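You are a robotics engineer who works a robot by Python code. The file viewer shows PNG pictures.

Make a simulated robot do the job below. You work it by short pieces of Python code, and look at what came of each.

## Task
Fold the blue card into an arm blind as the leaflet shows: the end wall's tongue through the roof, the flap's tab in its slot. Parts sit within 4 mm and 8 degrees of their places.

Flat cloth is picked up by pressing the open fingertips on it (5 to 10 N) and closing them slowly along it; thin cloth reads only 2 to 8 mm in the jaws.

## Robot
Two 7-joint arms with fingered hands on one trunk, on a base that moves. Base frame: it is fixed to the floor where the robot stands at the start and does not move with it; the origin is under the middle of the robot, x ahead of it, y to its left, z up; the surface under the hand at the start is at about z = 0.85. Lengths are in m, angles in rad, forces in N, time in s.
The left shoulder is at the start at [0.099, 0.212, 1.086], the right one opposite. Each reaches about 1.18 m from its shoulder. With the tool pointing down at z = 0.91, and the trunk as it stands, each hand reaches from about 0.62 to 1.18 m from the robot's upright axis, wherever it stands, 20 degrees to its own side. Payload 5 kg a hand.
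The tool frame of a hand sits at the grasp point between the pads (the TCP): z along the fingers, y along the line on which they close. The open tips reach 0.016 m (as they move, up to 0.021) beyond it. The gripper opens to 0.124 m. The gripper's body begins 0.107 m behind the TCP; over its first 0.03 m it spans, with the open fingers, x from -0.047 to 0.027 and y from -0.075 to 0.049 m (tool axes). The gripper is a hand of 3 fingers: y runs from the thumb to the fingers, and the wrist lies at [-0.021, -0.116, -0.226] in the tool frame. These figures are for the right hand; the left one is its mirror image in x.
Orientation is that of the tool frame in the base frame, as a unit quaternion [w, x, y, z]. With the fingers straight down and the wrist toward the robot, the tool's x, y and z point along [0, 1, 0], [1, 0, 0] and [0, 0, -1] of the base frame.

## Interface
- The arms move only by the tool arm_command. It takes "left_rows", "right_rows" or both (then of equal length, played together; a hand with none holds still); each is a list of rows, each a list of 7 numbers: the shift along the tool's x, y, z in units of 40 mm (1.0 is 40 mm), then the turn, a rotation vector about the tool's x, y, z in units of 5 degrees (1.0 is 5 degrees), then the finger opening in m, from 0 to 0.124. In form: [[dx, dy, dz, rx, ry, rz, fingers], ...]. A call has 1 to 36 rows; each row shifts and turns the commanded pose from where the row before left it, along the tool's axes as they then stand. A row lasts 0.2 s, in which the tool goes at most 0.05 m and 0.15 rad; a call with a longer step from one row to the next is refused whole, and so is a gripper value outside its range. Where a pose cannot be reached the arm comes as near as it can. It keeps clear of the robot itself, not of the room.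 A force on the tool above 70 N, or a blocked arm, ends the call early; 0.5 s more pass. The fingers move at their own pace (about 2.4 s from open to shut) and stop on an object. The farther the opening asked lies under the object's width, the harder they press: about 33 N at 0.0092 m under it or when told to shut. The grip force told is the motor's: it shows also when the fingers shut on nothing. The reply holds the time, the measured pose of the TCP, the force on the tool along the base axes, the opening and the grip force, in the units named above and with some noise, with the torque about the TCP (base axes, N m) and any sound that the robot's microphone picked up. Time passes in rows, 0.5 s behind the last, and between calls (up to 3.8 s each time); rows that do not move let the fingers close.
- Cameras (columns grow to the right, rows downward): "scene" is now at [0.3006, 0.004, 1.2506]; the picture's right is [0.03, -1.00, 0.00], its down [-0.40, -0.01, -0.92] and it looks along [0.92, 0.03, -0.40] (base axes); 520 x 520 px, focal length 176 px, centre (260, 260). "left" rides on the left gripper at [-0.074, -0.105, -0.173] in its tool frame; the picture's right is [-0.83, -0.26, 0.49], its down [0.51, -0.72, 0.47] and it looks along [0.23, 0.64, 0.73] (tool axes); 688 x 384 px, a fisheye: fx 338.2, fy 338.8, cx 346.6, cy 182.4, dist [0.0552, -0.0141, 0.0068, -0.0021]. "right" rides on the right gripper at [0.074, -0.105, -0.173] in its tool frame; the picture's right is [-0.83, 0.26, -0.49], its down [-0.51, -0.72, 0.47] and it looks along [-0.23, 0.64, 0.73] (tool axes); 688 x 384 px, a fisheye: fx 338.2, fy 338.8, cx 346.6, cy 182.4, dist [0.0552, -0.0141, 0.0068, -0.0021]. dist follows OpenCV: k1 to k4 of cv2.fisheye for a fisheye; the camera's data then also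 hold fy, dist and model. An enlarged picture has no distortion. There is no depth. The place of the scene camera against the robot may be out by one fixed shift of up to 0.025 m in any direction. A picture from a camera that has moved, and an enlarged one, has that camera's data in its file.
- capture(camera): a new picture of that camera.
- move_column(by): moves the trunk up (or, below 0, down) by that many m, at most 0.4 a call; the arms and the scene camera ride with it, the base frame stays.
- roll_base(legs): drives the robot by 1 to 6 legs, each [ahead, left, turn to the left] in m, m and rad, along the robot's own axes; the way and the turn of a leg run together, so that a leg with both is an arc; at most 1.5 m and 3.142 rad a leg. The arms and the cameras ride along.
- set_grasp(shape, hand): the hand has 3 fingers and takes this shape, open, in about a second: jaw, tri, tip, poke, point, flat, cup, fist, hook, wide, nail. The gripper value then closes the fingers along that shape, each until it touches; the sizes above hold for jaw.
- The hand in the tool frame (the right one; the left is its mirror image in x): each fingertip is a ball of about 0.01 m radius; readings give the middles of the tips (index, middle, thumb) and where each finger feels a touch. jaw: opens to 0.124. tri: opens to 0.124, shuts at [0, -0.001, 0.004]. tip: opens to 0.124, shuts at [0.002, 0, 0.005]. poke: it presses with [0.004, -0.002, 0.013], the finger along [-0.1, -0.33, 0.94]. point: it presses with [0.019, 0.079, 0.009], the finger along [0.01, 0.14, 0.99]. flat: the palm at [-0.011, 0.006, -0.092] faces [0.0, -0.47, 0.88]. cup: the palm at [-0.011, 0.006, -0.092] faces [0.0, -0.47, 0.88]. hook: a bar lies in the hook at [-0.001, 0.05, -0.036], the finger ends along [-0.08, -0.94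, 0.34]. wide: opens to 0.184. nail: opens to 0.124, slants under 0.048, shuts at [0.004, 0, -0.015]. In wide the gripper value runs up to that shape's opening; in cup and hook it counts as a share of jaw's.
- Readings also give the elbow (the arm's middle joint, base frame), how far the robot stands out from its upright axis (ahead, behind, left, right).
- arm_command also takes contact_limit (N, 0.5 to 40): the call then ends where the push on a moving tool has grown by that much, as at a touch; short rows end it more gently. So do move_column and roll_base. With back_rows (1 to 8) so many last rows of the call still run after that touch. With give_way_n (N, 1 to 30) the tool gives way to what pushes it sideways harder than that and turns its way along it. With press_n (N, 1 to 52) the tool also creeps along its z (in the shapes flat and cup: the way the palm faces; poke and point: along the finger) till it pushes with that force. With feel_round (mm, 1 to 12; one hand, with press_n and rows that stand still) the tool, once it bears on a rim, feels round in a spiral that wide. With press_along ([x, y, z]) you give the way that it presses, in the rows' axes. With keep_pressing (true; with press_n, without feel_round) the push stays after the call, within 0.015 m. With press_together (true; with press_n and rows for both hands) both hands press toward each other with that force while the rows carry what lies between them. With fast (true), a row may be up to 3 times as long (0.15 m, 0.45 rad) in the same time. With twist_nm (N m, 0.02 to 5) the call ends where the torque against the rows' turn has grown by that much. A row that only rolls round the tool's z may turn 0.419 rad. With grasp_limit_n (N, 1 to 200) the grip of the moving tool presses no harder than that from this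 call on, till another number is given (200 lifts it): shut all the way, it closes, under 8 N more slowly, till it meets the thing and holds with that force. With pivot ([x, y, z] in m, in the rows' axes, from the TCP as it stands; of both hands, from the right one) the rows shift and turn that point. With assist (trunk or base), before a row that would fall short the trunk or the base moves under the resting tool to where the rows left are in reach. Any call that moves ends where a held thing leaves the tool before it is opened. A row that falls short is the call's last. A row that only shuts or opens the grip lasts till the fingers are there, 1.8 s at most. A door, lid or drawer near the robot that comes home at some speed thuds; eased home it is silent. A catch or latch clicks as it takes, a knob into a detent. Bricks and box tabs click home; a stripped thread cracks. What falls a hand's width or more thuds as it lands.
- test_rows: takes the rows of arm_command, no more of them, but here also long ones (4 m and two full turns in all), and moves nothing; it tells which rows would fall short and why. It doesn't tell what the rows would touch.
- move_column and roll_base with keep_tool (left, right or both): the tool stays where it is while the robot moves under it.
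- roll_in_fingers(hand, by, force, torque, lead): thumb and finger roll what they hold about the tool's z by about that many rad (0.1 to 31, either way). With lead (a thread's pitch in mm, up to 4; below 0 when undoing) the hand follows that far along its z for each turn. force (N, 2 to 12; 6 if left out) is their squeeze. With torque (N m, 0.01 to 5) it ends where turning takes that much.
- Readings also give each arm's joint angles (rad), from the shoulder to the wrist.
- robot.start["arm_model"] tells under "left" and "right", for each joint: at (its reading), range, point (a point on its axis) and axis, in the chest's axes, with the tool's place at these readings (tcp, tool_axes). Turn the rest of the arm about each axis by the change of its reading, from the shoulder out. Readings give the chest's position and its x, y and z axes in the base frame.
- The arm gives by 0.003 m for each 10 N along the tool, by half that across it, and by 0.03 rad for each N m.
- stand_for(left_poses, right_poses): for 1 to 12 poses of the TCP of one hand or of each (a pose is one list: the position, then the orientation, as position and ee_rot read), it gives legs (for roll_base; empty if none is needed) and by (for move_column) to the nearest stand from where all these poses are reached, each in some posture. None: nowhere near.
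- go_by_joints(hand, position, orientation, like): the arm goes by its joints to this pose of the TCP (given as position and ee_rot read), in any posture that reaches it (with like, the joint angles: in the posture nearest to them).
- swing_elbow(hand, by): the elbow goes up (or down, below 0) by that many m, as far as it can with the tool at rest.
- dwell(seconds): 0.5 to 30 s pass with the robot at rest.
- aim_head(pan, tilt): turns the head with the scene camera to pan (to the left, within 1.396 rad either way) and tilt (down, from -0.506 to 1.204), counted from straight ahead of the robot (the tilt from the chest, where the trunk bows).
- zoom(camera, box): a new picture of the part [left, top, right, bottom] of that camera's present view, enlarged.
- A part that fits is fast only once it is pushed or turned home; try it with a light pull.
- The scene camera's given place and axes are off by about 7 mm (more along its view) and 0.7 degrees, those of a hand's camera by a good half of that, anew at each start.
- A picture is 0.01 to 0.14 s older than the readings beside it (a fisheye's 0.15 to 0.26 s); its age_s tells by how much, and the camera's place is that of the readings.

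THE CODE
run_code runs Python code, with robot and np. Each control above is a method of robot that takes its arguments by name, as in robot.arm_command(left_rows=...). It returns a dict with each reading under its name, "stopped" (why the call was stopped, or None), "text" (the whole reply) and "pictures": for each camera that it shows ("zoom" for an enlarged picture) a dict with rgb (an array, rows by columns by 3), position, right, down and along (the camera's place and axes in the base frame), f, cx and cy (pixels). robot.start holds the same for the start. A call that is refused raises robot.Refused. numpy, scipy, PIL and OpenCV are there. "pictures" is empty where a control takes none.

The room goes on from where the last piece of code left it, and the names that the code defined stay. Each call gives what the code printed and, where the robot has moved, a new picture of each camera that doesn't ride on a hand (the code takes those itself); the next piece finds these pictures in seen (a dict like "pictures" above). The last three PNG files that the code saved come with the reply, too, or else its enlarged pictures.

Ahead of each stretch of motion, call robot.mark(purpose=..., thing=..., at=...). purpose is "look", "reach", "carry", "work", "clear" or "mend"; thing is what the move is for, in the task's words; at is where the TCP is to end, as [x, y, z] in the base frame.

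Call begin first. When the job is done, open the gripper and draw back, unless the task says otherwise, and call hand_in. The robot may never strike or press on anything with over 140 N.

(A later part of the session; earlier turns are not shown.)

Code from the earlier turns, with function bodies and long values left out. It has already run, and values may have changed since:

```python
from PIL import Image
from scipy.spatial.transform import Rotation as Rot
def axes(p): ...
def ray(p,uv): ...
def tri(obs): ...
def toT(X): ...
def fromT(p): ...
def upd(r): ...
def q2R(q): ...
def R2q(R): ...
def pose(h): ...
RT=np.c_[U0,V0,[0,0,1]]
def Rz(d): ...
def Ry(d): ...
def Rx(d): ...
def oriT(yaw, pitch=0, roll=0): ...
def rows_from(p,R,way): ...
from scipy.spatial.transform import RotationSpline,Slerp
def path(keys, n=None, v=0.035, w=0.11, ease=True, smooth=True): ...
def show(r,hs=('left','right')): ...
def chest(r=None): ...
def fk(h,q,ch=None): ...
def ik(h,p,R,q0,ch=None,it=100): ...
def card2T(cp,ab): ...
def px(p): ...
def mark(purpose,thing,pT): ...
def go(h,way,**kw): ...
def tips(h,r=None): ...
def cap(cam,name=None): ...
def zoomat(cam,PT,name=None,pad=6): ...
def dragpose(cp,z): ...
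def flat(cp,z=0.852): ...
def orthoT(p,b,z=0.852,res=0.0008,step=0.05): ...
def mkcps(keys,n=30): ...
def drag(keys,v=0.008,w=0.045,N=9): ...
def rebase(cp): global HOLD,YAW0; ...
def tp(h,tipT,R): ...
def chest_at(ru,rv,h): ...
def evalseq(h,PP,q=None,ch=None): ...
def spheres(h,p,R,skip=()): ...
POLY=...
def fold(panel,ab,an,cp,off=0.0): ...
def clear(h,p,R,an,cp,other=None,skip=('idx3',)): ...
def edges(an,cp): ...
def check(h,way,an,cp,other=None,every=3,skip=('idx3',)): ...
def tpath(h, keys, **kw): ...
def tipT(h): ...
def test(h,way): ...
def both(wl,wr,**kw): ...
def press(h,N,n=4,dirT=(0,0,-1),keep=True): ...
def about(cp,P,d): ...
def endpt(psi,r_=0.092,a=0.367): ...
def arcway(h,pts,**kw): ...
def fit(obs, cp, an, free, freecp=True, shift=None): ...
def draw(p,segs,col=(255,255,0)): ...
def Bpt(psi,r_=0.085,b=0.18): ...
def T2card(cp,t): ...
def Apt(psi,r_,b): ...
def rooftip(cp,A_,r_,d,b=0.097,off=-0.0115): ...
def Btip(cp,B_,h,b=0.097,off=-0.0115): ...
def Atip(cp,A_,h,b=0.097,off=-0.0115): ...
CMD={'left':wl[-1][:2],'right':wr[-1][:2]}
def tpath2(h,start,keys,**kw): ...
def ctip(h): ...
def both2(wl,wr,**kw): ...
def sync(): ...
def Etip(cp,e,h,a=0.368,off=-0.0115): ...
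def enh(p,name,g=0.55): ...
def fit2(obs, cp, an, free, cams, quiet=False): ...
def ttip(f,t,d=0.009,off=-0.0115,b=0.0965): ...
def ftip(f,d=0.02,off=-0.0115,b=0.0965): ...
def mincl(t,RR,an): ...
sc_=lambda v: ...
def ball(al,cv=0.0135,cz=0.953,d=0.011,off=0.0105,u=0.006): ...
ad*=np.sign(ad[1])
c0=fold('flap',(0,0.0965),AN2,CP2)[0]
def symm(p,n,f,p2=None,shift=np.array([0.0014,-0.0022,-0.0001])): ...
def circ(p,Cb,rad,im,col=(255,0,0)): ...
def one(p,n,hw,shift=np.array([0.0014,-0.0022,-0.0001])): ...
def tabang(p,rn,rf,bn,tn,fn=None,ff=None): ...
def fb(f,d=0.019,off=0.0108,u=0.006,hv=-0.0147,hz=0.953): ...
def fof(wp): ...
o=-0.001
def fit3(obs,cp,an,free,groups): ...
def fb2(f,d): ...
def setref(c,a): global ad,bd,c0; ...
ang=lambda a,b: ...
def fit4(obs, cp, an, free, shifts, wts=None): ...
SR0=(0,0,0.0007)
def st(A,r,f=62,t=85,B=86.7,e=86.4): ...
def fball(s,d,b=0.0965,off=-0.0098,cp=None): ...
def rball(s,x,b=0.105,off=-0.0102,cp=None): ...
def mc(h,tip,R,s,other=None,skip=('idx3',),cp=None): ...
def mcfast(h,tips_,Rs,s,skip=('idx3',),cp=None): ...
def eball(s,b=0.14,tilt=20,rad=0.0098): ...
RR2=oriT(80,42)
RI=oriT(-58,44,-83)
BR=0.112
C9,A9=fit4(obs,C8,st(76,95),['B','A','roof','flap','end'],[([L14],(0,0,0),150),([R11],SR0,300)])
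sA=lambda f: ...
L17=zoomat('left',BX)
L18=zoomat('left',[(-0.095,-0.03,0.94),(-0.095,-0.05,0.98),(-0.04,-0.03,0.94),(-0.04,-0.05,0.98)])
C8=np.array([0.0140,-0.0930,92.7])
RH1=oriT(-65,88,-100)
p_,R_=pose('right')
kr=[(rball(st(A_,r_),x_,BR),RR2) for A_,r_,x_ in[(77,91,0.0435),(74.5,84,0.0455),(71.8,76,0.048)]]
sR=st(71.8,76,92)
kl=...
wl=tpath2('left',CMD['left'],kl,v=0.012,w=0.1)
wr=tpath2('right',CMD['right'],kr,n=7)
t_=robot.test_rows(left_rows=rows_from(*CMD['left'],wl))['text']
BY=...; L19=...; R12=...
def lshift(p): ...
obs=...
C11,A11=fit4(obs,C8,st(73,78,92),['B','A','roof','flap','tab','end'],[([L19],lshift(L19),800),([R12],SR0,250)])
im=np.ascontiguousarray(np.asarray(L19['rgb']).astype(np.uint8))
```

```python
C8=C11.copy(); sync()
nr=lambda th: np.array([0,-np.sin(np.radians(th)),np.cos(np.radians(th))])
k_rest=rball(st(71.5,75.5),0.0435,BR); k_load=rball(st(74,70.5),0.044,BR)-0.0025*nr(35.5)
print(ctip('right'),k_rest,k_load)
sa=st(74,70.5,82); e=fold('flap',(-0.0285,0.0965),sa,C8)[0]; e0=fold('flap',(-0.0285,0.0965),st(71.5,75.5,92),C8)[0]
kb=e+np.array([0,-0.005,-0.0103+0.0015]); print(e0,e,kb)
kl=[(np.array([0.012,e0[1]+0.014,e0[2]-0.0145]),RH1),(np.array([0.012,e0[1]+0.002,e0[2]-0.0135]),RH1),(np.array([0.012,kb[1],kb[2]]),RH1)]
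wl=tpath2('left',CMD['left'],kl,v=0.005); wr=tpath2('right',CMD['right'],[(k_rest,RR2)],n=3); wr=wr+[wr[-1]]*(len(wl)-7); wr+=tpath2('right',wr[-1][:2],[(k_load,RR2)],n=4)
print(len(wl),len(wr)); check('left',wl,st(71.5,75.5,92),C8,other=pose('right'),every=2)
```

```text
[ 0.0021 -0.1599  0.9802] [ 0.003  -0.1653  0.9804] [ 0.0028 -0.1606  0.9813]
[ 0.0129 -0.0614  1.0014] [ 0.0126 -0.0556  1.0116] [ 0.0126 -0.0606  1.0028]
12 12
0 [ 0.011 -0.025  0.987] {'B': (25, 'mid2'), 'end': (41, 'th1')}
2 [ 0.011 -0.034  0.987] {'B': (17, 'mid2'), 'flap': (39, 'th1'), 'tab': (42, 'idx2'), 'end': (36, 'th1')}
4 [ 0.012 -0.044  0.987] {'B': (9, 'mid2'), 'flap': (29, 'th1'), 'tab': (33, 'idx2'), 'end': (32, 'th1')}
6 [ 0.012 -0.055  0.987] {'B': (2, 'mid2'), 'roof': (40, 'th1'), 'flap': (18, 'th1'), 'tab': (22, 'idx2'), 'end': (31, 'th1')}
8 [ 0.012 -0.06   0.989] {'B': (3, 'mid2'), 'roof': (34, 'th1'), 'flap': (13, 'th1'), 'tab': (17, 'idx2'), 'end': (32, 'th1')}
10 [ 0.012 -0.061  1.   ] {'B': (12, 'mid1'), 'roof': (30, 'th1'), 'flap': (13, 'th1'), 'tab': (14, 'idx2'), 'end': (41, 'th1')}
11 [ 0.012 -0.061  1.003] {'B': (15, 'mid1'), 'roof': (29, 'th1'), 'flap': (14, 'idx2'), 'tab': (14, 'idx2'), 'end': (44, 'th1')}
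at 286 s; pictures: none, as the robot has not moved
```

```python
k0=ctip('right')
wr=tpath2('right',CMD['right'],[(k0+0.0032*nr(32),RR2)],n=3); wr=wr+[wr[-1]]*(len(wl)-7); wr+=tpath2('right',wr[-1][:2],[(k0+0.0012*nr(32),RR2)],n=4)
mark('mend',"the flap's tab",kl[-1][0])
r=both2(wl+[wl[-1]]*3,wr)
print(r['left_fingertips'])
L20=zoomat('left',BY); enh(L20,'L20.png',0.55)
T24=zoomat('left',[(-0.02,-0.08,0.99),(-0.02,-0.045,0.99),(0.035,-0.05,1.03),(0.035,-0.08,1.03),(-0.02,-0.07,1.03)]); enh(T24,'T24.png',0.5)
R12=zoomat('right',[(-0.1,-0.19,0.95),(-0.1,0.0,0.955),(-0.1,-0.165,0.85),(0.0,-0.08,1.04),(-0.1,-0.08,1.04)]); enh(R12,'R12.png',0.6)
```

```text
t 289.2 stopped: None
left T [ 0.0071 -0.0566  0.9972] F_T [ 0.2164  0.0563 -0.3   ] gap 0.0 elbowT [-0.6378  0.0743  1.0197] q [0.974, 0.869, -0.833, 1.784, 2.269, -0.504, 0.38]
right T [ 0.0048 -0.1646  0.9821] F_T [ 0.206  -1.1478  2.4   ] gap 0.0001 elbowT [ 0.1177 -0.8166  1.1615] q [1.497, 1.04, -1.588, 2.29, -0.349, -0.548, 1.552]
  | left_mean force: [0.58, 0.35, -0.13]
  | left_touch: [[-0.0121, -0.0006, 0.0088], -, -]
  | right_mean force: [-0.61, -0.81, 1.63]
  | right_touch: [[0.0082, 0.0049, 0.0147], -, -]
  | left joints allow a turn about the tool's z of: [2.967, -2.967]
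  | right joints allow a turn about the tool's z of: [2.269, -4.887]
  | stops so far: 1
left meas-cmd [-0.0009  0.0011 -0.0012] tip [ 0.0119 -0.0591  1.0011] [ 0.2065  0.6452 -0.13  ]
right meas-cmd [-0.0007  0.0003 -0.0012] tip [ 0.0013 -0.1609  0.9797] [ 0.0735 -1.0113  1.63  ]
[[-0.0046, 0.0026, 0.0042], [0.0136, -0.0047, -0.0562], [-0.0085, -0.0042, -0.0492]]
at 289 s; pictures: scene, L20.png, T24.png, R12.png
```

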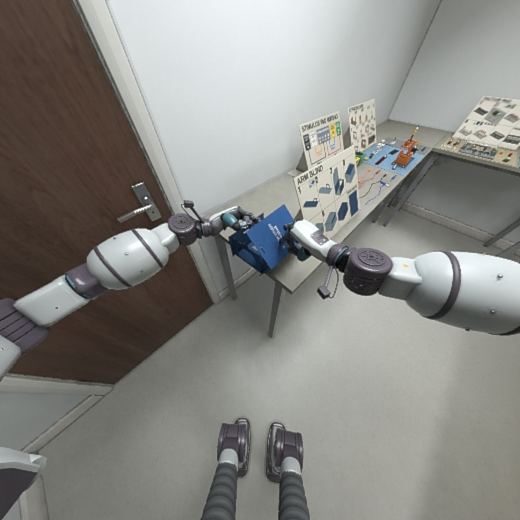

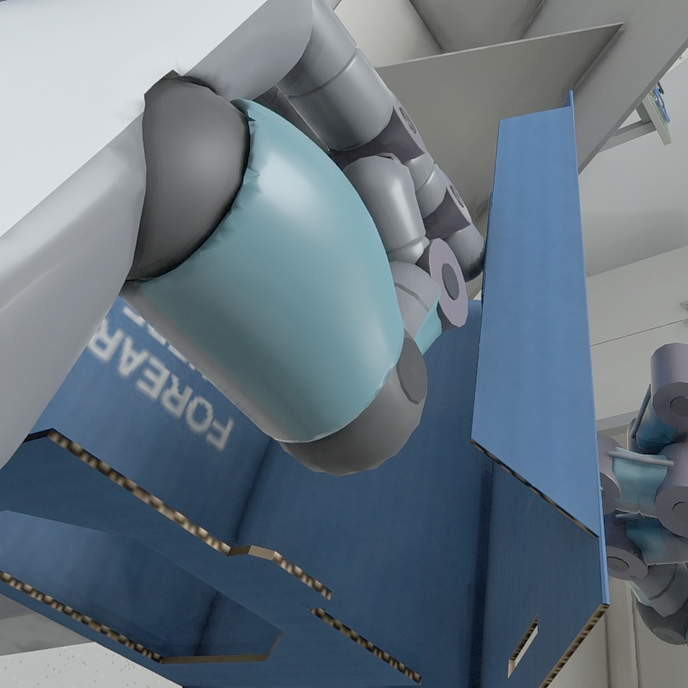

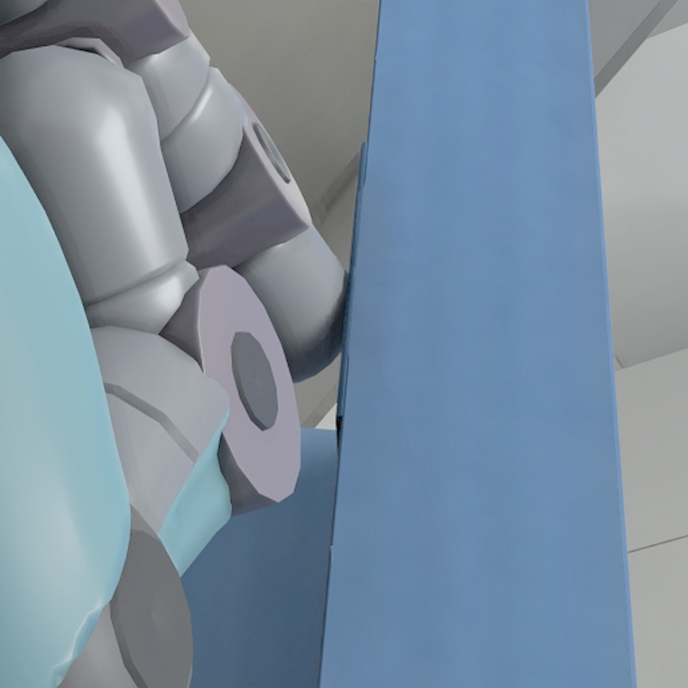

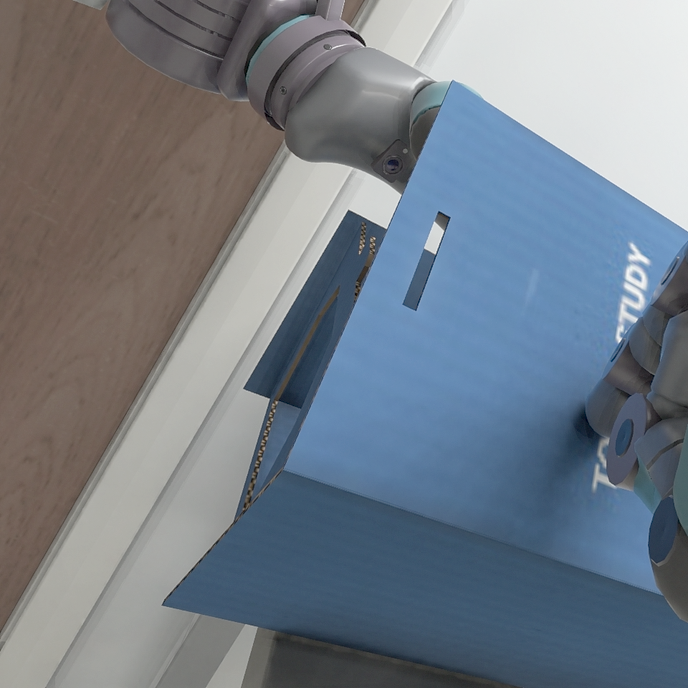

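```python
S11=zoomat('scene',[(-0.1,-0.19,0.85),(-0.1,0.0,0.85),(0.11,-0.17,1.05),(0.11,0.0,1.05),(-0.1,0.0,1.05)]); enh(S11,'S11.png',0.6)
obs=[(L20,(606,603),'roof',(0,0.193),o),(L20,(571,90),'roof',(0,0),o),(L20,(471,439),'flap',(-0.0285,0.1635),o),(L20,(499,119),'flap',(-0.0285,0.0295),o),(L20,(53,430),'end',(0.383,0.281),o),(L20,(423,682),'end',(0.2475,0.281),o),
(R12,(452,80),'roof',(0,0.193),o),(R12,(284,470),'roof',(0.1425,0.193),o),(R12,(163,603),'A',(0.245,0.193),o),(R12,(350,211),'B',(0.4865,0.193),o),(R12,(244,388),'B',(0.384,0.193),o)]
C12,A12=fit4(obs,C8,st(68,78,92),['B','A','roof','flap','end'],[([L20],lshift(L20),600),([R12],(-0.0005,0.002,0.0012),300)])
for n_,pn,ab in [('hinge','flap',(0,0.0965)),('edge','flap',(-0.0285,0.0965)),('Btop','B',(0.4865,0.0965))]:
    print(n_,fold(pn,ab,A12,C12)[0])
print(rball(A12,0.048,BR,cp=C12),toT(tips('right'))[0],toT(tips('left'))[0])
```

```text
cp [ 0.0144 -0.0669 92.1658] {'A': 60.3, 'roof': 78.7, 'flap': 95.7, 'tab': 85.0, 'B': 87.8, 'end': 87.6} dshift [[0.5, 0.0, 1.3], [-2.1, -0.2, 0.8]] res [0.2 0.5 0.3 0.1 0.7 0.9 0.2 0.7 0.5 0.1 0.8]
hinge [ 0.0149 -0.0796  1.0336]
edge [ 0.0143 -0.0631  1.0103]
Btop [0.0116 0.0064 0.9534]
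[ 0.0023 -0.1581  0.9792] [ 0.0013 -0.1609  0.9797] [ 0.0119 -0.0591  1.0011]
at 289 s; pictures: S11.png
```

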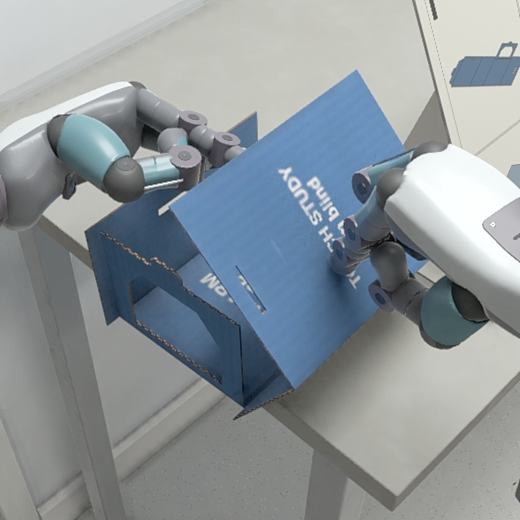

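```python
C8=C12.copy(); RC=oriT(-66,82,-78); BE=0.14
s0=st(70,75.5,92)
kr=[(ctip('right')+np.array([0,0.002,0.012]),RR2),(rball(s0,0.046,0.118)+0.006*nr(34.5),RR2)]
kl=[(np.array([0.011,-0.035,0.996]),RH1),(np.array([0.004,-0.008,0.990]),Slerp([0,1],Rot.from_matrix([RH1,RC]))([0.5]).as_matrix()[0]),(np.array([-0.030,0.022,0.980]),RC)]
wl=tpath2('left',CMD['left'],kl,v=0.012,w=0.1); wr=tpath2('right',CMD['right'],kr,n=len(wl))
print(len(wl),kr[-1][0]); check('left',wl,{**s0,'A':60},C8,other=pose('right'),every=2)
t_=robot.test_rows(left_rows=rows_from(*CMD['left'],wl))['text']; print(t_[:100])
ok=min(min([99]+[v[0] for k,v in clear('left',x[0],x[1],{**s0,'A':60},C8).items() if k in('wall','handle')]) for x in wl); print(ok)
if t_.startswith('every row') and ok>12:
    mark('mend',"the flap's edge",kl[-1][0])
    r=both2(wl+[wl[-1]],wr)
    BY=[(-0.1,0.01,0.93),(-0.1,-0.07,1.04),(0.1,0.01,0.94),(0.1,-0.05,1.04),(-0.1,-0.17,0.95)]
    L21=zoomat('left',BY); enh(L21,'L21.png',0.55)
    RZ=[(-0.1,-0.17,0.95),(-0.1,0.02,0.955),(-0.1,-0.145,0.85),(0.0,-0.05,1.04),(-0.1,-0.05,1.04)]
    R13=zoomat('right',RZ); enh(R13,'R13.png',0.6)
```

```text
10 [-0.0043 -0.1435  0.9867]
0 [ 0.012 -0.055  1.001] {'B': (9, 'mid1'), 'flap': (22, 'th1'), 'tab': (28, 'idx2'), 'end': (41, 'th1')}
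2 [ 0.011 -0.034  0.996] {'B': (9, 'mid2'), 'flap': (44, 'th1'), 'end': (37, 'th1')}
4 [ 0.006 -0.011  0.991] {'B': (19, 'mid2'), 'end': (30, 'th1')}
6 [-0.008  0.005  0.986] {'B': (24, 'th1'), 'end': (31, 'th1'), 'handle': (28, 'wrist')}
8 [-0.025  0.019  0.981] {'B': (32, 'th1'), 'end': (41, 'th1'), 'handle': (14, 'wrist')}
9 [-0.03   0.022  0.98 ] {'B': (35, 'th1'), 'end': (44, 'th1'), 'handle': (11, 'wrist')}
every row is in reach
left fingertips at the last pose, as now bent (base frame): [[0.643, 0.182, 0.
11
at 289 s; pictures: scene
```

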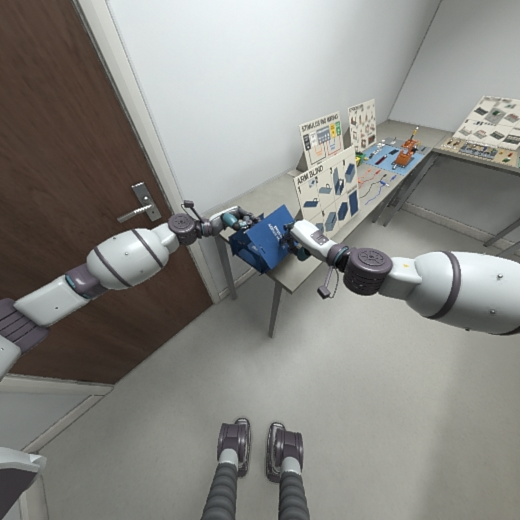

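```python
S_=[st(79,79.5,92),st(85,74,90),st(90.5,69,82),st(90.5,73,69),st(90.5,76.5,63),st(90.5,81.8,76,B=90.5)]; tl_=[-5,0,5,8,10,10]
cand=[(y,p_,ro) for y in(-62,-55,-48) for p_ in(74,82,90,98) for ro in(-70,-85,-100,-115,-130)]
Rs=[oriT(*c_) for c_ in cand]
res_=[mcfast('left',eball(s,tilt=t_),Rs,s) for s,t_ in zip(S_,tl_)]
print([eball(s,tilt=t_).round(4).tolist() for s,t_ in zip(S_,tl_)])
for i,(c_,R) in enumerate(zip(cand,Rs)):
    A=RT.T@R; ext=A@np.array([0,0.94,0.33]); fd=A@np.array([0.1,-0.33,0.94]); p,_=tp('left',eball(S_[3]),R)
    print(c_,'el',round(np.degrees(np.arctan2(fd[2],-fd[1]))),'ext',ext[1:].round(2),[f"{q[i][0]}{q[i][1][0]}{q[i][2]}" for q in res_],min(q[i][3] for q in res_),'cam',toT(p+R@np.array([-0.074,-0.105,-0.173])).round(2).tolist())
```

```text
[[-0.0311, -0.015, 0.9671], [-0.0315, -0.0041, 0.9676], [-0.032, 0.0087, 0.9684], [-0.0323, 0.0151, 0.9614], [-0.0324, 0.018, 0.9538], [-0.0322, 0.0125, 0.9363]]
(-62, 74, -70) el -28 ext [0.06 0.22] ['0Bth1', '7Bth1', '9fidx2', '9fidx2', '8fidx2', '9fidx2'] 24 cam [-0.22, 0.1, 1.04]
(-62, 74, -85) el -23 ext [ 0.14 -0.01] ['8Bth1', '11fidx2', '10fidx2', '10fidx2', '9fidx2', '10fidx2'] 31 cam [-0.2, 0.1, 1.07]
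(-62, 74, -100) el -17 ext [ 0.19 -0.25] ['7Bidx2', '12Bidx2', '12fidx2', '11fidx2', '11fidx2', '11fidx2'] 42 cam [-0.18, 0.1, 1.09]
(-62, 74, -115) el -12 ext [ 0.22 -0.47] ['4Bidx2', '10Bidx2', '13fidx2', '12fidx2', '12fidx2', '11rth1'] 50 cam [-0.16, 0.11, 1.11]
(-62, 74, -130) el -7 ext [ 0.21 -0.67] ['2Bidx2', '8Bidx2', '14fidx2', '13fidx2', '13fidx2', '12rth1'] 49 cam [-0.13, 0.12, 1.13]
(-62, 82, -70) el -20 ext [0.09 0.27] ['-4Bth1', '4Bth1', '10fidx2', '10fidx2', '9fidx2', '10fidx2'] 42 cam [-0.22, 0.11, 1.01]
(-62, 82, -85) el -15 ext [0.14 0.04] ['3Bth1', '8Bth1', '12fidx2', '11fidx2', '11fidx2', '11fidx2'] 37 cam [-0.21, 0.11, 1.05]
(-62, 82, -100) el -10 ext [ 0.17 -0.21] ['4Bidx2', '10Bidx2', '13fidx2', '12fidx2', '12fidx2', '12fidx2'] 36 cam [-0.19, 0.11, 1.07]
(-62, 82, -115) el -5 ext [ 0.16 -0.44] ['1Bidx2', '8Bidx2', '14fidx2', '13fidx2', '13fidx2', '13fidx2'] 38 cam [-0.17, 0.12, 1.09]
(-62, 82, -130) el 0 ext [ 0.12 -0.64] ['-2Bidx2', '6Bidx2', '15fidx2', '14fidx2', '14fidx2', '14fidx2'] 38 cam [-0.14, 0.14, 1.11]
(-62, 90, -70) el -12 ext [0.12 0.32] ['-7Bth2', '2Bth1', '12fidx2', '11fidx2', '11fidx2', '11fidx2'] 56 cam [-0.22, 0.11, 0.99]
(-62, 90, -85) el -7 ext [0.15 0.08] ['-2Bth1', '4Bth1', '13fidx2', '12fidx2', '12fidx2', '12fidx2'] 51 cam [-0.21, 0.12, 1.02]
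(-62, 90, -100) el -2 ext [ 0.14 -0.16] ['1Bidx2', '8Bidx2', '14fidx2', '13fidx2', '13fidx2', '13fidx2'] 42 cam [-0.2, 0.13, 1.05]
(-62, 90, -115) el 3 ext [ 0.11 -0.4 ] ['-2Bidx2', '5Bidx2', '15fidx2', '14fidx2', '14fidx2', '14fidx2'] 32 cam [-0.17, 0.14, 1.07]
(-62, 90, -130) el 8 ext [ 0.05 -0.6 ] ['-5Bidx2', '3Bidx2', '15Bidx2', '15fidx2', '15fidx2', '15fidx2'] 27 cam [-0.15, 0.15, 1.08]
(-62, 98, -70) el -4 ext [0.17 0.36] ['-11Bth2', '-1Bth1', '10Bth1', '12fidx2', '12fidx2', '12fidx2'] 39 cam [-0.23, 0.11, 0.97]
(-62, 98, -85) el 0 ext [0.16 0.13] ['-5Bth1', '1Bth1', '12Bth1', '13fidx2', '13fidx2', '13fidx2'] 35 cam [-0.22, 0.12, 1.0]
(-62, 98, -100) el 5 ext [ 0.13 -0.12] ['-2Bidx2', '5Bidx2', '15fidx2', '14fidx2', '14fidx2', '14fidx2'] 31 cam [-0.2, 0.14, 1.02]
(-62, 98, -115) el 10 ext [ 0.06 -0.35] ['-5Bidx2', '3Bidx2', '15Bidx2', '16fidx2', '15fidx2', '15fidx2'] 27 cam [-0.18, 0.15, 1.04]
(-62, 98, -130) el 16 ext [-0.02 -0.55] ['-8Bidx2', '1Bidx2', '14Bidx2', '17fidx2', '16fidx2', '16fidx2'] 22 cam [-0.16, 0.17, 1.06]
(-55, 74, -70) el -28 ext [0.17 0.22] ['0Bth1', '4Bth1', '9fidx2', '9fidx2', '8fidx2', '9fidx2'] 50 cam [-0.23, 0.08, 1.04]
(-55, 74, -85) el -23 ext [ 0.26 -0.01] ['9Bth1', '11Bth1', '10fidx2', '10fidx2', '9fidx2', '10fidx2'] 59 cam [-0.21, 0.07, 1.07]
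(-55, 74, -100) el -18 ext [ 0.31 -0.25] ['7Bidx2', '12rth1', '12fidx2', '11fidx2', '11fidx2', '10rth1'] 60 cam [-0.19, 0.08, 1.09]
(-55, 74, -115) el -13 ext [ 0.32 -0.47] ['4Bidx2', '6rth1', '9rth1', '12rth1', '12fidx2', '5rth1'] 54 cam [-0.17, 0.09, 1.11]
(-55, 74, -130) el -8 ext [ 0.29 -0.67] ['2Bidx2', '7rth1', '10rth1', '13fidx2', '13fidx2', '6rth1'] 50 cam [-0.14, 0.1, 1.13]
(-55, 82, -70) el -21 ext [0.2  0.27] ['-4Bth1', '0Bth1', '9Bth1', '10fidx2', '9fidx2', '10fidx2'] 65 cam [-0.23, 0.08, 1.01]
(-55, 82, -85) el -15 ext [0.26 0.04] ['4Bth1', '6Bth1', '12fidx2', '11fidx2', '11fidx2', '11fidx2'] 61 cam [-0.22, 0.09, 1.05]
(-55, 82, -100) el -10 ext [ 0.28 -0.21] ['4Bidx2', '10Bidx2', '13fidx2', '12fidx2', '12fidx2', '12fidx2'] 53 cam [-0.2, 0.09, 1.07]
(-55, 82, -115) el -5 ext [ 0.27 -0.44] ['1Bidx2', '8Bidx2', '14rth1', '13fidx2', '13fidx2', '10rth1'] 46 cam [-0.18, 0.11, 1.09]
(-55, 82, -130) el 0 ext [ 0.21 -0.64] ['-2Bidx2', '5Bidx2', '14rth1', '14fidx2', '14fidx2', '10rth1'] 42 cam [-0.15, 0.12, 1.11]
(-55, 90, -70) el -13 ext [0.24 0.32] ['-8Bth2', '-3Bth2', '7Bth1', '11fidx2', '11fidx2', '11fidx2'] 58 cam [-0.24, 0.09, 0.99]
(-55, 90, -85) el -8 ext [0.27 0.08] ['-1Bth1', '1Bth1', '9Bth1', '12fidx2', '12fidx2', '12fidx2'] 54 cam [-0.23, 0.09, 1.02]
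(-55, 90, -100) el -2 ext [ 0.26 -0.16] ['1Bidx2', '8Bidx2', '14fidx2', '13fidx2', '13fidx2', '13fidx2'] 46 cam [-0.21, 0.1, 1.05]
(-55, 90, -115) el 3 ext [ 0.22 -0.4 ] ['-2Bidx2', '5Bidx2', '15fidx2', '14fidx2', '14fidx2', '14fidx2'] 39 cam [-0.19, 0.12, 1.07]
(-55, 90, -130) el 8 ext [ 0.14 -0.6 ] ['-5Bidx2', '3Bidx2', '15Bidx2', '15fidx2', '15fidx2', '15rth1'] 34 cam [-0.16, 0.14, 1.08]
(-55, 98, -70) el -4 ext [0.28 0.36] ['-11Bth2', '-6Bth2', '5Bth1', '10Bth1', '12fidx2', '12fidx2'] 46 cam [-0.24, 0.09, 0.97]
(-55, 98, -85) el 0 ext [0.28 0.13] ['-5Bth2', '-2Bth1', '6Bth1', '12Bth1', '13fidx2', '13fidx2'] 41 cam [-0.23, 0.1, 1.0]
(-55, 98, -100) el 5 ext [ 0.24 -0.12] ['-2Bidx2', '4Bth1', '12Bth1', '14Bth1', '14fidx2', '14fidx2'] 35 cam [-0.22, 0.11, 1.02]
(-55, 98, -115) el 11 ext [ 0.18 -0.35] ['-5Bidx2', '3Bidx2', '15Bidx2', '16fidx2', '15fidx2', '15fidx2'] 30 cam [-0.2, 0.13, 1.04]
(-55, 98, -130) el 16 ext [ 0.08 -0.55] ['-8Bidx2', '1Bidx2', '14Bidx2', '16fidx2', '16fidx2', '16fidx2'] 27 cam [-0.17, 0.15, 1.06]
(-48, 74, -70) el -29 ext [0.29 0.22] ['3Bth1', '3Bth1', '8Bth1', '8fidx2', '8fidx2', '8fidx2'] 72 cam [-0.23, 0.05, 1.04]
(-48, 74, -85) el -24 ext [ 0.37 -0.01] ['10Bmid2', '10fth2', '10fth2', '10fidx2', '9fidx2', '9fth2'] 68 cam [-0.22, 0.05, 1.07]
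(-48, 74, -100) el -19 ext [ 0.42 -0.25] ['6Bmid2', '6rth1', '7rth1', '9rth1', '9rth1', '5rth1'] 60 cam [-0.2, 0.06, 1.09]
(-48, 74, -115) el -13 ext [ 0.42 -0.47] ['0rth1', '0rth1', '2rth1', '5rth1', '6rth1', '-1rth1'] 54 cam [-0.18, 0.07, 1.11]
(-48, 74, -130) el -8 ext [ 0.37 -0.67] ['-1Bmid2', '1rth1', '4rth1', '8rth1', '9rth1', '0rth1'] 51 cam [-0.15, 0.09, 1.13]
(-48, 82, -70) el -21 ext [0.31 0.27] ['0Bth1', '-1Bth1', '5Bth1', '8Bth1', '9fidx2', '9fidx2'] 66 cam [-0.24, 0.06, 1.01]
(-48, 82, -85) el -16 ext [0.38 0.04] ['7Bth1', '6Bth1', '9Bth1', '9Bth1', '9Bth1', '10Bth1'] 62 cam [-0.23, 0.06, 1.05]
(-48, 82, -100) el -11 ext [ 0.39 -0.21] ['4Bidx2', '10Bidx2', '12fth2', '12fidx2', '11fidx2', '8Bth1'] 53 cam [-0.21, 0.07, 1.07]
(-48, 82, -115) el -5 ext [ 0.37 -0.44] ['1Bidx2', '6rth1', '7rth1', '10rth1', '10rth1', '4rth1'] 46 cam [-0.19, 0.09, 1.09]
(-48, 82, -130) el 0 ext [ 0.3  -0.64] ['-3Bmid2', '5rth1', '7rth1', '11rth1', '12rth1', '3rth1'] 43 cam [-0.17, 0.11, 1.11]
(-48, 90, -70) el -13 ext [0.35 0.32] ['-4Bth2', '-6Bth2', '2Bth1', '7Bth1', '10Bth1', '10Bth1'] 59 cam [-0.24, 0.06, 0.99]
(-48, 90, -85) el -8 ext [0.38 0.08] ['3Bth1', '1Bth1', '5Bth1', '7Bth1', '9Bth1', '10Bth1'] 54 cam [-0.23, 0.07, 1.02]
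(-48, 90, -100) el -3 ext [ 0.37 -0.16] ['1Bidx2', '7Bidx2', '12Bth1', '11Bth1', '10Bth1', '10Bth1'] 46 cam [-0.22, 0.08, 1.05]
(-48, 90, -115) el 3 ext [ 0.32 -0.4 ] ['-2Bidx2', '5Bidx2', '13rth1', '14fidx2', '14fidx2', '10Bth1'] 39 cam [-0.2, 0.1, 1.07]
(-48, 90, -130) el 8 ext [ 0.24 -0.6 ] ['-5Bidx2', '3Bidx2', '12rth1', '15rth1', '15fidx2', '8rth1'] 35 cam [-0.18, 0.12, 1.08]
(-48, 98, -70) el -5 ext [0.38 0.36] ['-7Bth2', '-10Bth2', '0Bth1', '4Bth1', '7Bth1', '7Bth1'] 52 cam [-0.24, 0.06, 0.97]
(-48, 98, -85) el 0 ext [0.39 0.13] ['-1Bth2', '-4Bth2', '2Bth1', '6Bth1', '8Bth1', '9Bth1'] 45 cam [-0.24, 0.07, 1.0]
(-48, 98, -100) el 6 ext [ 0.36 -0.12] ['-2Bidx2', '4Bth1', '8Bth1', '9Bth1', '10Bth1', '10Bth1'] 37 cam [-0.23, 0.09, 1.02]
(-48, 98, -115) el 11 ext [ 0.29 -0.35] ['-5Bidx2', '3Bidx2', '15Bidx2', '15fidx2', '14Bth1', '12Bth1'] 31 cam [-0.21, 0.11, 1.04]
(-48, 98, -130) el 17 ext [ 0.18 -0.55] ['-8Bidx2', '0Bidx2', '13Bidx2', '16fidx2', '16fidx2', '14rth1'] 28 cam [-0.19, 0.13, 1.06]
at 289 s; pictures: none, as the robot has not moved
```

```python
RC=oriT(-55,76,-88); RP=oriT(-58,94,-118)
kl=[(np.array([0.011,-0.035,0.996]),RH1),(np.array([0.002,-0.008,0.990]),Slerp([0,1],Rot.from_matrix([RH1,RC]))([0.6]).as_matrix()[0]),(np.array([-0.031,0.016,0.979]),RC)]
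wl=tpath2('left',CMD['left'],kl,v=0.012,w=0.1); wr=tpath2('right',CMD['right'],kr,n=len(wl))
check('left',wl,{**s0,'A':60},C8,other=pose('right'),every=2)
t_=robot.test_rows(left_rows=rows_from(*CMD['left'],wl))['text']; print(t_[:100])
ok=min(min([99]+[v[0] for k,v in clear('left',x[0],x[1],{**s0,'A':60},C8).items() if k in('wall','handle')]) for x in wl); print(ok)
BY=[(-0.1,0.01,0.93),(-0.1,-0.07,1.04),(0.1,0.01,0.94),(0.1,-0.05,1.04),(-0.1,-0.17,0.95)]
RZ=[(-0.1,-0.17,0.95),(-0.1,0.02,0.955),(-0.1,-0.145,0.85),(0.0,-0.05,1.04),(-0.1,-0.05,1.04)]
if t_.startswith('every row') and ok>25:
    mark('mend',"the flap's edge",kl[-1][0])
    r=both2(wl+[wl[-1]],wr)
    L21=zoomat('left',BY); enh(L21,'L21.png',0.55)
    R13=zoomat('right',RZ); enh(R13,'R13.png',0.6)
```

```text
0 [ 0.012 -0.056  1.001] {'B': (10, 'mid1'), 'flap': (22, 'th1'), 'tab': (28, 'idx2'), 'end': (41, 'th1')}
2 [ 0.011 -0.035  0.996] {'B': (9, 'mid1'), 'flap': (43, 'th1'), 'end': (37, 'th1')}
4 [ 0.005 -0.013  0.991] {'B': (19, 'mid2'), 'end': (34, 'th1')}
6 [-0.008  0.003  0.986] {'B': (26, 'th1'), 'end': (32, 'th1')}
8 [-0.026  0.014  0.98 ] {'B': (27, 'th1'), 'end': (35, 'th1')}
9 [-0.031  0.016  0.979] {'B': (28, 'th1'), 'end': (37, 'th1')}
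every row is in reach
left fingertips at the last pose, as now bent (base frame): [[0.638, 0.178, 0.
99
t 291.6 stopped: None
left T [-0.0357  0.0185  0.9755] F_T [-0.8934  0.4146 -0.9   ] gap 0.0 elbowT [-0.6941  0.0735  1.0391] q [0.852, 0.974, -0.71, 1.808, 2.211, -0.412, 0.159]
right T [-0.001  -0.1484  0.9882] F_T [-0.2917 -0.1221 -0.2   ] gap 0.0001 elbowT [ 0.1257 -0.7934  1.1601] q [1.524, 0.997, -1.604, 2.279, -0.319, -0.579, 1.538]
  | left joints allow a turn about the tool's z of: [3.142, -3.142]
  | right joints allow a turn about the tool's z of: [2.094, -5.061]
  | stops so far: 1
left meas-cmd [-0.0005 -0.001   0.0003] tip [-0.0322  0.0146  0.9791] 
right meas-cmd [-0.0001 -0.0007 -0.0006] tip [-0.0055 -0.1442  0.9856]
at 292 s; pictures: scene, L21.png, R13.png
```

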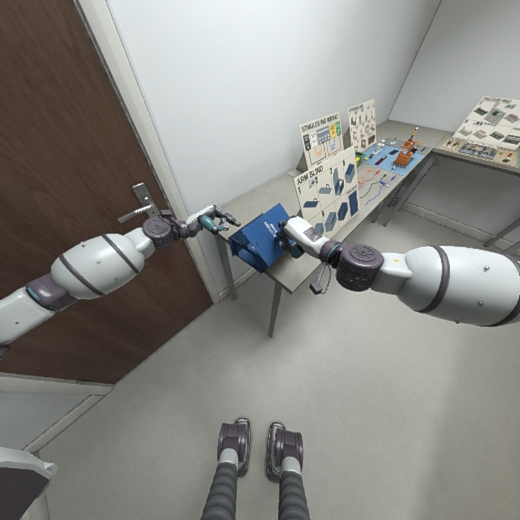

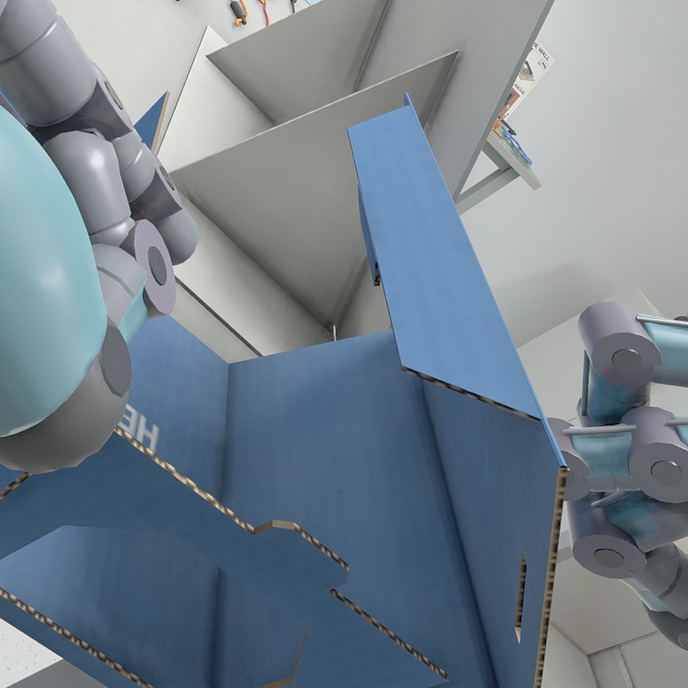

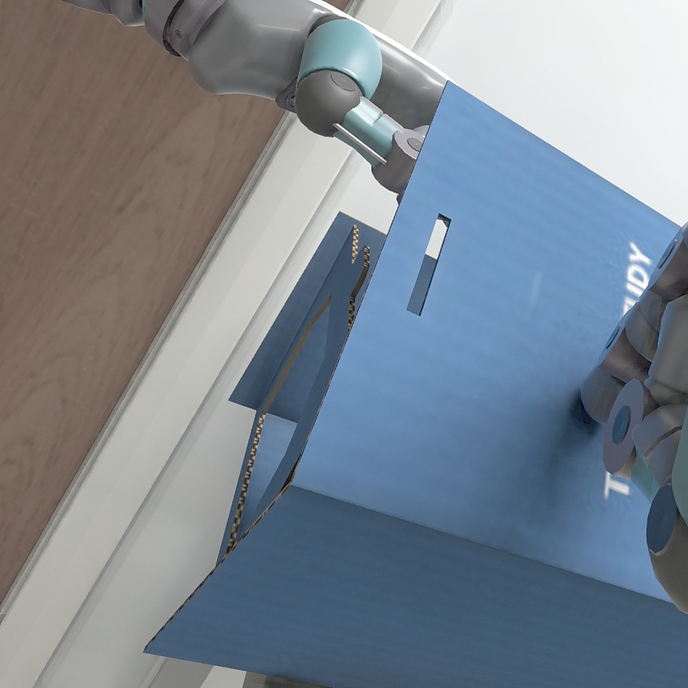

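```python
obs=[(L21,(567,467),'roof',(0,0.193),o),(L21,(406,92),'roof',(0,0),o),(L21,(402,365),'flap',(-0.0285,0.1635),o),(L21,(348,129),'flap',(-0.0285,0.0295),o),(L21,(449,680),'end',(0.2475,0.281),o),(L21,(166,91),'B',(0.4865,0),o),(L21,(375,286),'tab',(-0.042,0.1143),o),(L21,(229,362),'floor',(0.246,0),0.001),
(R13,(447,80),'roof',(0,0.193),o),(R13,(292,485),'roof',(0.1425,0.193),o),(R13,(143,652),'A',(0.245,0.193),o),(R13,(340,212),'B',(0.4865,0.193),o),(R13,(229,400),'B',(0.384,0.193),o)]
C13,A13=fit4(obs,C8,st(68,76,92),['B','A','roof','flap','tab','end'],[([L21],lshift(L21),600),([R13],(-0.001,0.001,0.001),300)])
for n_,pn,ab in [('hinge','flap',(0,0.14)),('edge','flap',(-0.0285,0.14)),('Btop','B',(0.4865,0.14))]:
    print(n_,fold(pn,ab,A13,C13)[0])
print(rball(A13,0.046,0.118,cp=C13),toT(tips('right'))[0],toT(tips('left'))[0])
```

```text
cp [ 0.0129 -0.0612 92.9164] {'A': 65.5, 'roof': 76.0, 'flap': 93.8, 'tab': 89.9, 'B': 86.5, 'end': 86.8} dshift [[0.3, 0.3, 0.0], [-1.2, -1.4, -0.1]] res [0.3 0.4 1.2 0.2 0.3 0.2 0.4 0.4 0.2 0.5 0.6 0.3 0.5]
hinge [-0.0305 -0.0639  1.033 ]
edge [-0.0313 -0.0477  1.0095]
Btop [-0.0344  0.0123  0.9533]
[-0.0044 -0.1445  0.9809] [-0.0055 -0.1442  0.9856] [-0.0322  0.0146  0.9791]
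at 292 s; pictures: none, as the robot has not moved
```

```python
C8=C13.copy()
pts=np.r_[fold('tab',POLY['tab'],A13,C8),fold('flap',[(-0.02,0.07),(-0.02,0.13)],A13,C8)]+np.array(lshift(L21))
Z3=zoomat('left',pts,pad=5); enh(Z3,'Z3.png',0.5)
pts=fold('flap',POLY['flap']+[(0.005,0),(0.005,0.195)],A13,C8)+np.array(lshift(L21))
Z4=zoomat('left',pts,pad=5); enh(Z4,'Z4.png',0.5)
```

```text
at 292 s; pictures: Z3.png, Z4.png
```

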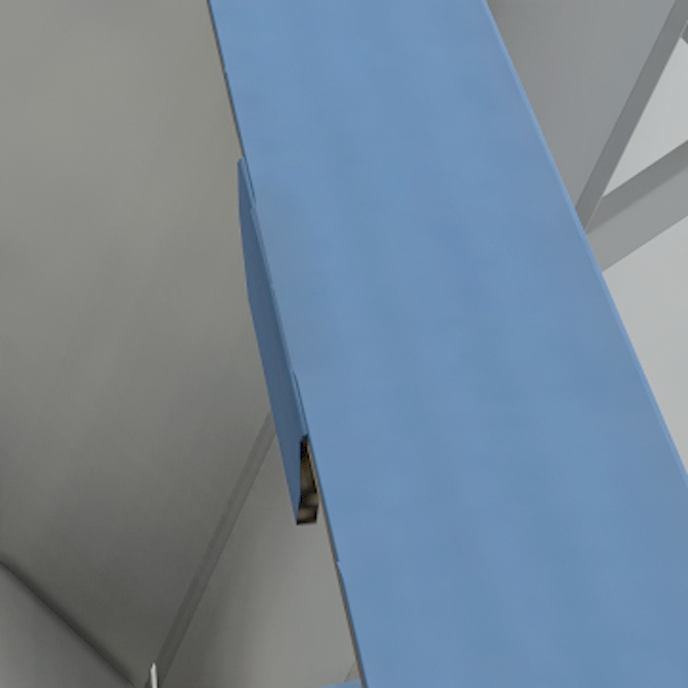

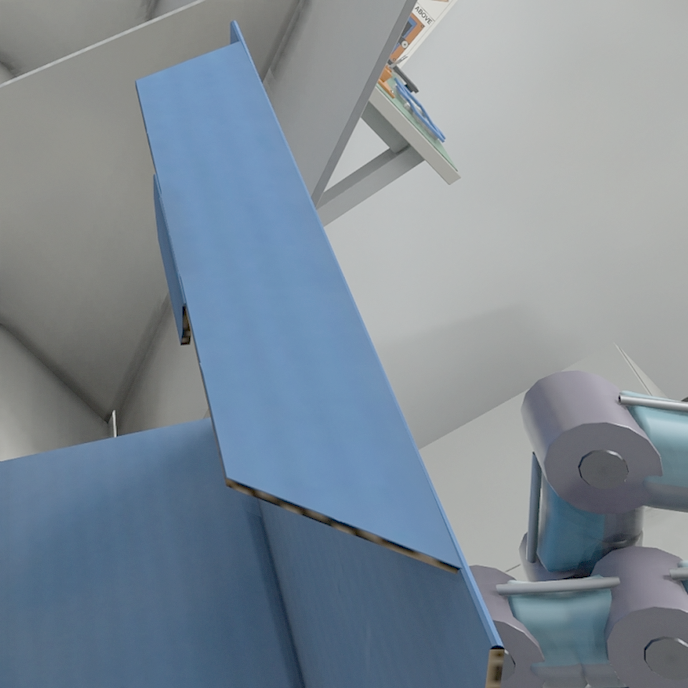

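```python
setref(C8,A13); SH=RT@np.array(lshift(L21))
P={}
for nm,p,n,f in [('root',Z3,(301,440),(238,161)),('tip',Z3,(297,524),(248,298)),('edge',Z4,(225,475),(135,80)),('hinge',Z4,(502,647),(234,19))]:
    P[nm],e_=symm(p,n,f,shift=SH); print(nm,P[nm].round(1),round(e_,2))
cam_=toT(np.array(Z3['position'])-SH)-c0; cv_=np.array([cam_@ad,cam_[2]])*1000
def viewang(p,uv):
    d=RT.T@ray(p,uv)[1]; return np.degrees(np.arctan2(-d[2],d@ad))
ar=np.mean([viewang(Z3,x) for x in[(301,440),(238,161)]]); at=np.mean([viewang(Z3,x) for x in[(297,524),(248,298)]]); dist=np.linalg.norm(P['root'][:2]-cv_)
print(ar,at,dist,'tab abs',at+np.degrees(np.arcsin(dist*np.sin(np.radians(at-ar))/13.6)),'flap abs',ang(P['hinge'],P['edge']),'theta',180-A13['A']-A13['roof'])
```

```text
root [-55.2  55.8  22.9] 0.08
tip [-66.1  47.   17.8] 0.03
edge [-54.8  56.8  66.1] 0.32
hinge [-73.6  80.5  96.5] 0.37
150.21385851916833 149.4882834248047 156.8102188624874 tab abs 141.092493955241 flap abs 51.515937210131476 theta 38.49289802445084
at 292 s; pictures: none, as the robot has not moved
```

```python
sync(); RR3=oriT(80,58); BR=0.124; sR=st(65.5,76,92,88,B=86.5,e=86.8)
def bball(h,b=0.14,B=90.5,off=-0.0095): return fold('B',(0.384+h,b),{'B':B},C8,off)[0]
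kb=bball(0.088); print(kb)
kl=[(np.array([-0.033,0.029,0.966]),RC),(np.array([kb[0],0.026,0.944]),RC),(kb,RC)]
kr=[(rball(sR,0.03,BR)+0.008*nr(38.5),Slerp([0,1],Rot.from_matrix([RR2,RR3]))([0.5]).as_matrix()[0]),(rball(sR,0.013,BR)+0.0015*nr(38.5),RR3)]
wl=tpath2('left',CMD['left'],kl,v=0.009); wr=tpath2('right',CMD['right'],kr,n=len(wl))
print(len(wl),kr[-1][0]); check('left',wl,{**sR,'B':88},C8,other=pose('right'),every=2); check('right',wr,sR,C8,every=3)
print(mc('left',kb,RC,st(90.5,78,92,88,B=90.5)),mc('right',rball(st(90.5,78),0.008,BR),RR3,st(90.5,78)),mc('right',rball(st(90.5,78),0.045,BR),RR2,st(90.5,78)))
t_=robot.test_rows(left_rows=rows_from(*CMD['left'],wl),right_rows=rows_from(*CMD['right'],wr))['text']; print(t_[:100])
ok=min(min([99]+[v[0] for k,v in clear('left',x[0],x[1],sR,C8).items() if k in('wall','handle')]) for x in wl); print(ok)
if t_.startswith('every row') and ok>22:
    mark('mend','the slotted wall',kb)
    r=both2(wl+[wl[-1]],wr)
    BY=[(-0.1,0.02,0.92),(-0.1,-0.07,1.04),(0.1,0.02,0.94),(0.1,-0.05,1.04),(-0.1,-0.17,0.95)]
    L22=zoomat('left',BY); enh(L22,'L22.png',0.55)
    R14=zoomat('right',RZ+[(0,-0.19,0.96)]); enh(R14,'R14.png',0.6)
    FS2=[(-0.1,-0.17,0.85),(-0.1,0.03,0.85),(0.11,-0.17,1.0),(0.11,0.03,1.02),(-0.1,0.03,1.02)]
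    S12=zoomat('scene',FS2); enh(S12,'S12.png',0.6)
```

```text
[-0.0345  0.0147  0.9391]
8 [-0.009  -0.1716  0.9615]
0 [-0.032  0.019  0.977] {'B': (27, 'th1'), 'end': (35, 'th1')}
2 [-0.033  0.029  0.966] {'B': (27, 'th1'), 'end': (36, 'th1')}
4 [-0.034  0.027  0.949] {'B': (20, 'th1'), 'end': (29, 'th1')}
6 [-0.035  0.019  0.94 ] {'B': (13, 'th1'), 'end': (21, 'th2')}
7 [-0.035  0.015  0.939] {'B': (9, 'th1'), 'end': (16, 'th2')}
0 [-0.006 -0.147  0.985] {'A': (44, 'th2'), 'roof': (26, 'idx2')}
3 [-0.01  -0.162  0.977] {'A': (39, 'th2'), 'roof': (30, 'idx2')}
6 [-0.009 -0.171  0.964] {'A': (31, 'idx2'), 'roof': (26, 'idx2')}
7 [-0.009 -0.172  0.962] {'A': (29, 'idx2'), 'roof': (24, 'idx2')}
(13, 'B', 'th1') (22, 'A', 'idx2') (19, 'A', 'th2')
every row is in reach
left fingertips at the last pose, as now bent (base frame): [[0.636, 0.179, 0.
99
t 293.8 stopped: None
left T [-0.0397  0.0195  0.9354] F_T [-0.1601 -0.2727  0.3   ] gap 0.0 elbowT [-0.6953  0.0514  1.0095] q [0.778, 0.923, -0.661, 1.763, 2.222, -0.436, 0.075]
right T [-0.0057 -0.174   0.9637] F_T [0.1506 0.1316 1.    ] gap 0.0001 elbowT [ 0.0648 -0.8539  1.0714] q [1.07, 1.025, -1.318, 2.224, -1.136, -0.511, 2.044]
  | right_touch: [[0.0055, 0.0004, 0.0127], -, -]
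  | left joints allow a turn about the tool's z of: [2.967, -3.316]
  | right joints allow a turn about the tool's z of: [2.793, -1.92]
  | stops so far: 1
left meas-cmd [-0.001   0.0013  0.0001] tip [-0.0361  0.0156  0.939 ] 
right meas-cmd [0.     0.0023 0.0012] tip [-0.0099 -0.1687  0.964 ]
at 294 s; pictures: scene, L22.png, R14.png, S12.png
```

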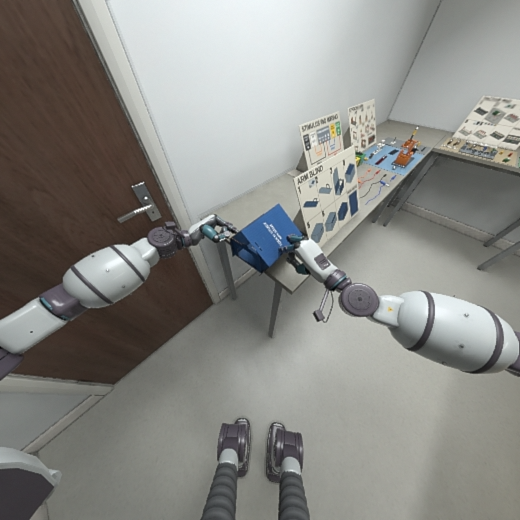

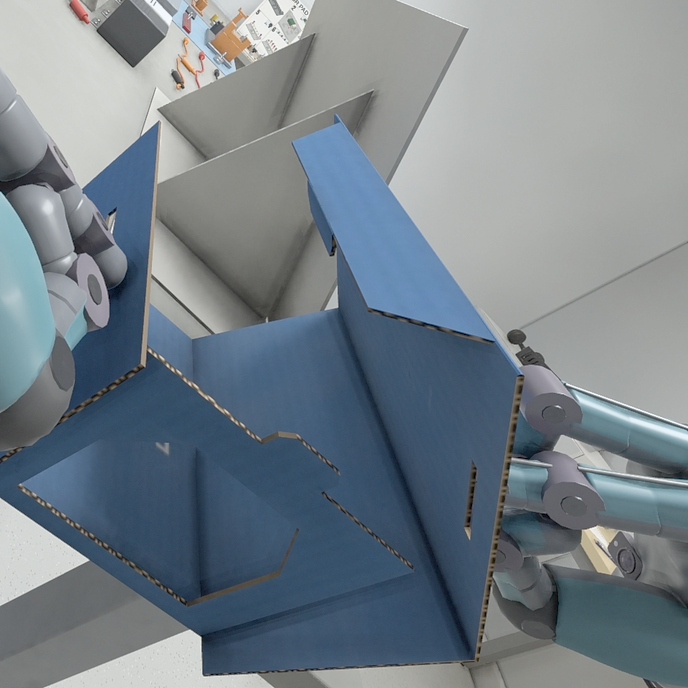

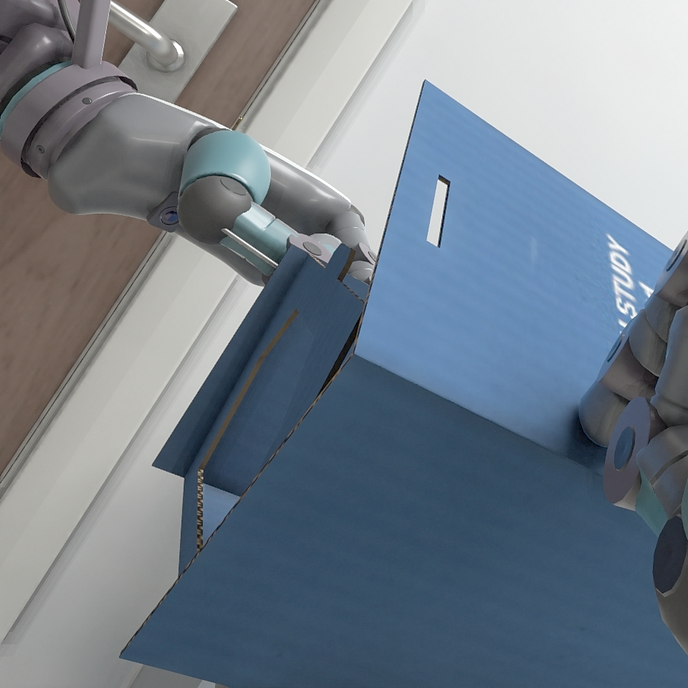

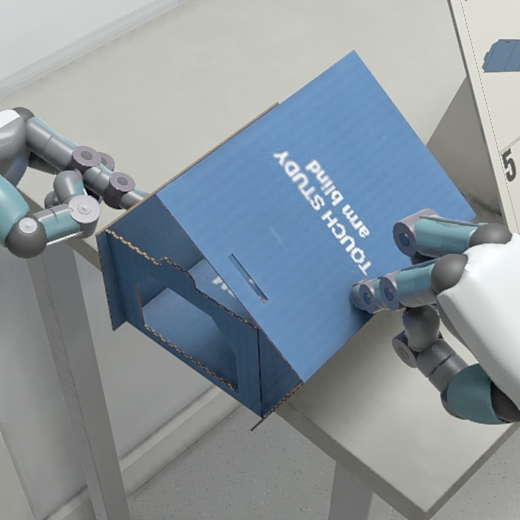

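```python
obs=[(L22,(523,376),'roof',(0,0.193),o),(L22,(336,114),'roof',(0,0),o),(L22,(367,308),'flap',(-0.0285,0.1635),o),(L22,(292,141),'flap',(-0.0285,0.0295),o),(L22,(415,570),'end',(0.2475,0.281),o),(L22,(158,120),'B',(0.4865,0),o),(L22,(140,363),'B',(0.4865,0.193),o),(L22,(476,660),'roof',(0.1425,0.193),o),(L22,(203,675),'A',(0.245,0.193),o),(L22,(149,348),'end',(0.383,0.281),0.001),
(R14,(425,79),'roof',(0,0.193),o),(R14,(355,355),'roof',(0.1425,0.193),o),(R14,(119,657),'A',(0.245,0.193),o),(R14,(292,243),'B',(0.4865,0.193),o),(R14,(152,465),'B',(0.384,0.193),o)]
C14,A14=fit4(obs,C8,st(67,77,92,88,B=90),['B','A','roof','flap','end'],[([L22],lshift(L22),500),([R14],(-0.001,0.0,0.001),300)])
def rx(s,cp):
    t=toT(tips('right'))[0]; a0=fold('roof',(0.1425,BR),s,cp)[0]; a1=fold('roof',(0,BR),s,cp)[0]; e=(a1-a0)/0.1425; d=t-a0; x=d@e
    n=np.cross([1,0,0],e); n/=np.linalg.norm(n); return round(x*1000,1),round(d@n*1000,1)
print('x, gap',rx(A14,C14),'Btop',fold('B',(0.4865,0.14),A14,C14),toT(tips('left'))[0],fold('B',(0.472,0.14),A14,C14))
```

```text
cp [ 0.0135 -0.0651 92.933 ] {'A': 65.4, 'roof': 78.4, 'flap': 91.9, 'tab': 88.0, 'B': 89.7, 'end': 86.7} dshift [[0.5, -0.3, 1.0], [-1.3, 0.8, 1.9]] res [0.3 0.5 0.8 0.1 0.7 0.2 0.2 0.2 1.4 0.9 0.1 0.5 0.3 0.2 0.3]
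x, gap (np.float64(19.7), np.float64(10.1)) Btop [[-0.0335  0.0026  0.9535]] [-0.0361  0.0156  0.939 ] [[-0.0335  0.0025  0.939 ]]
at 294 s; pictures: none, as the robot has not moved
```

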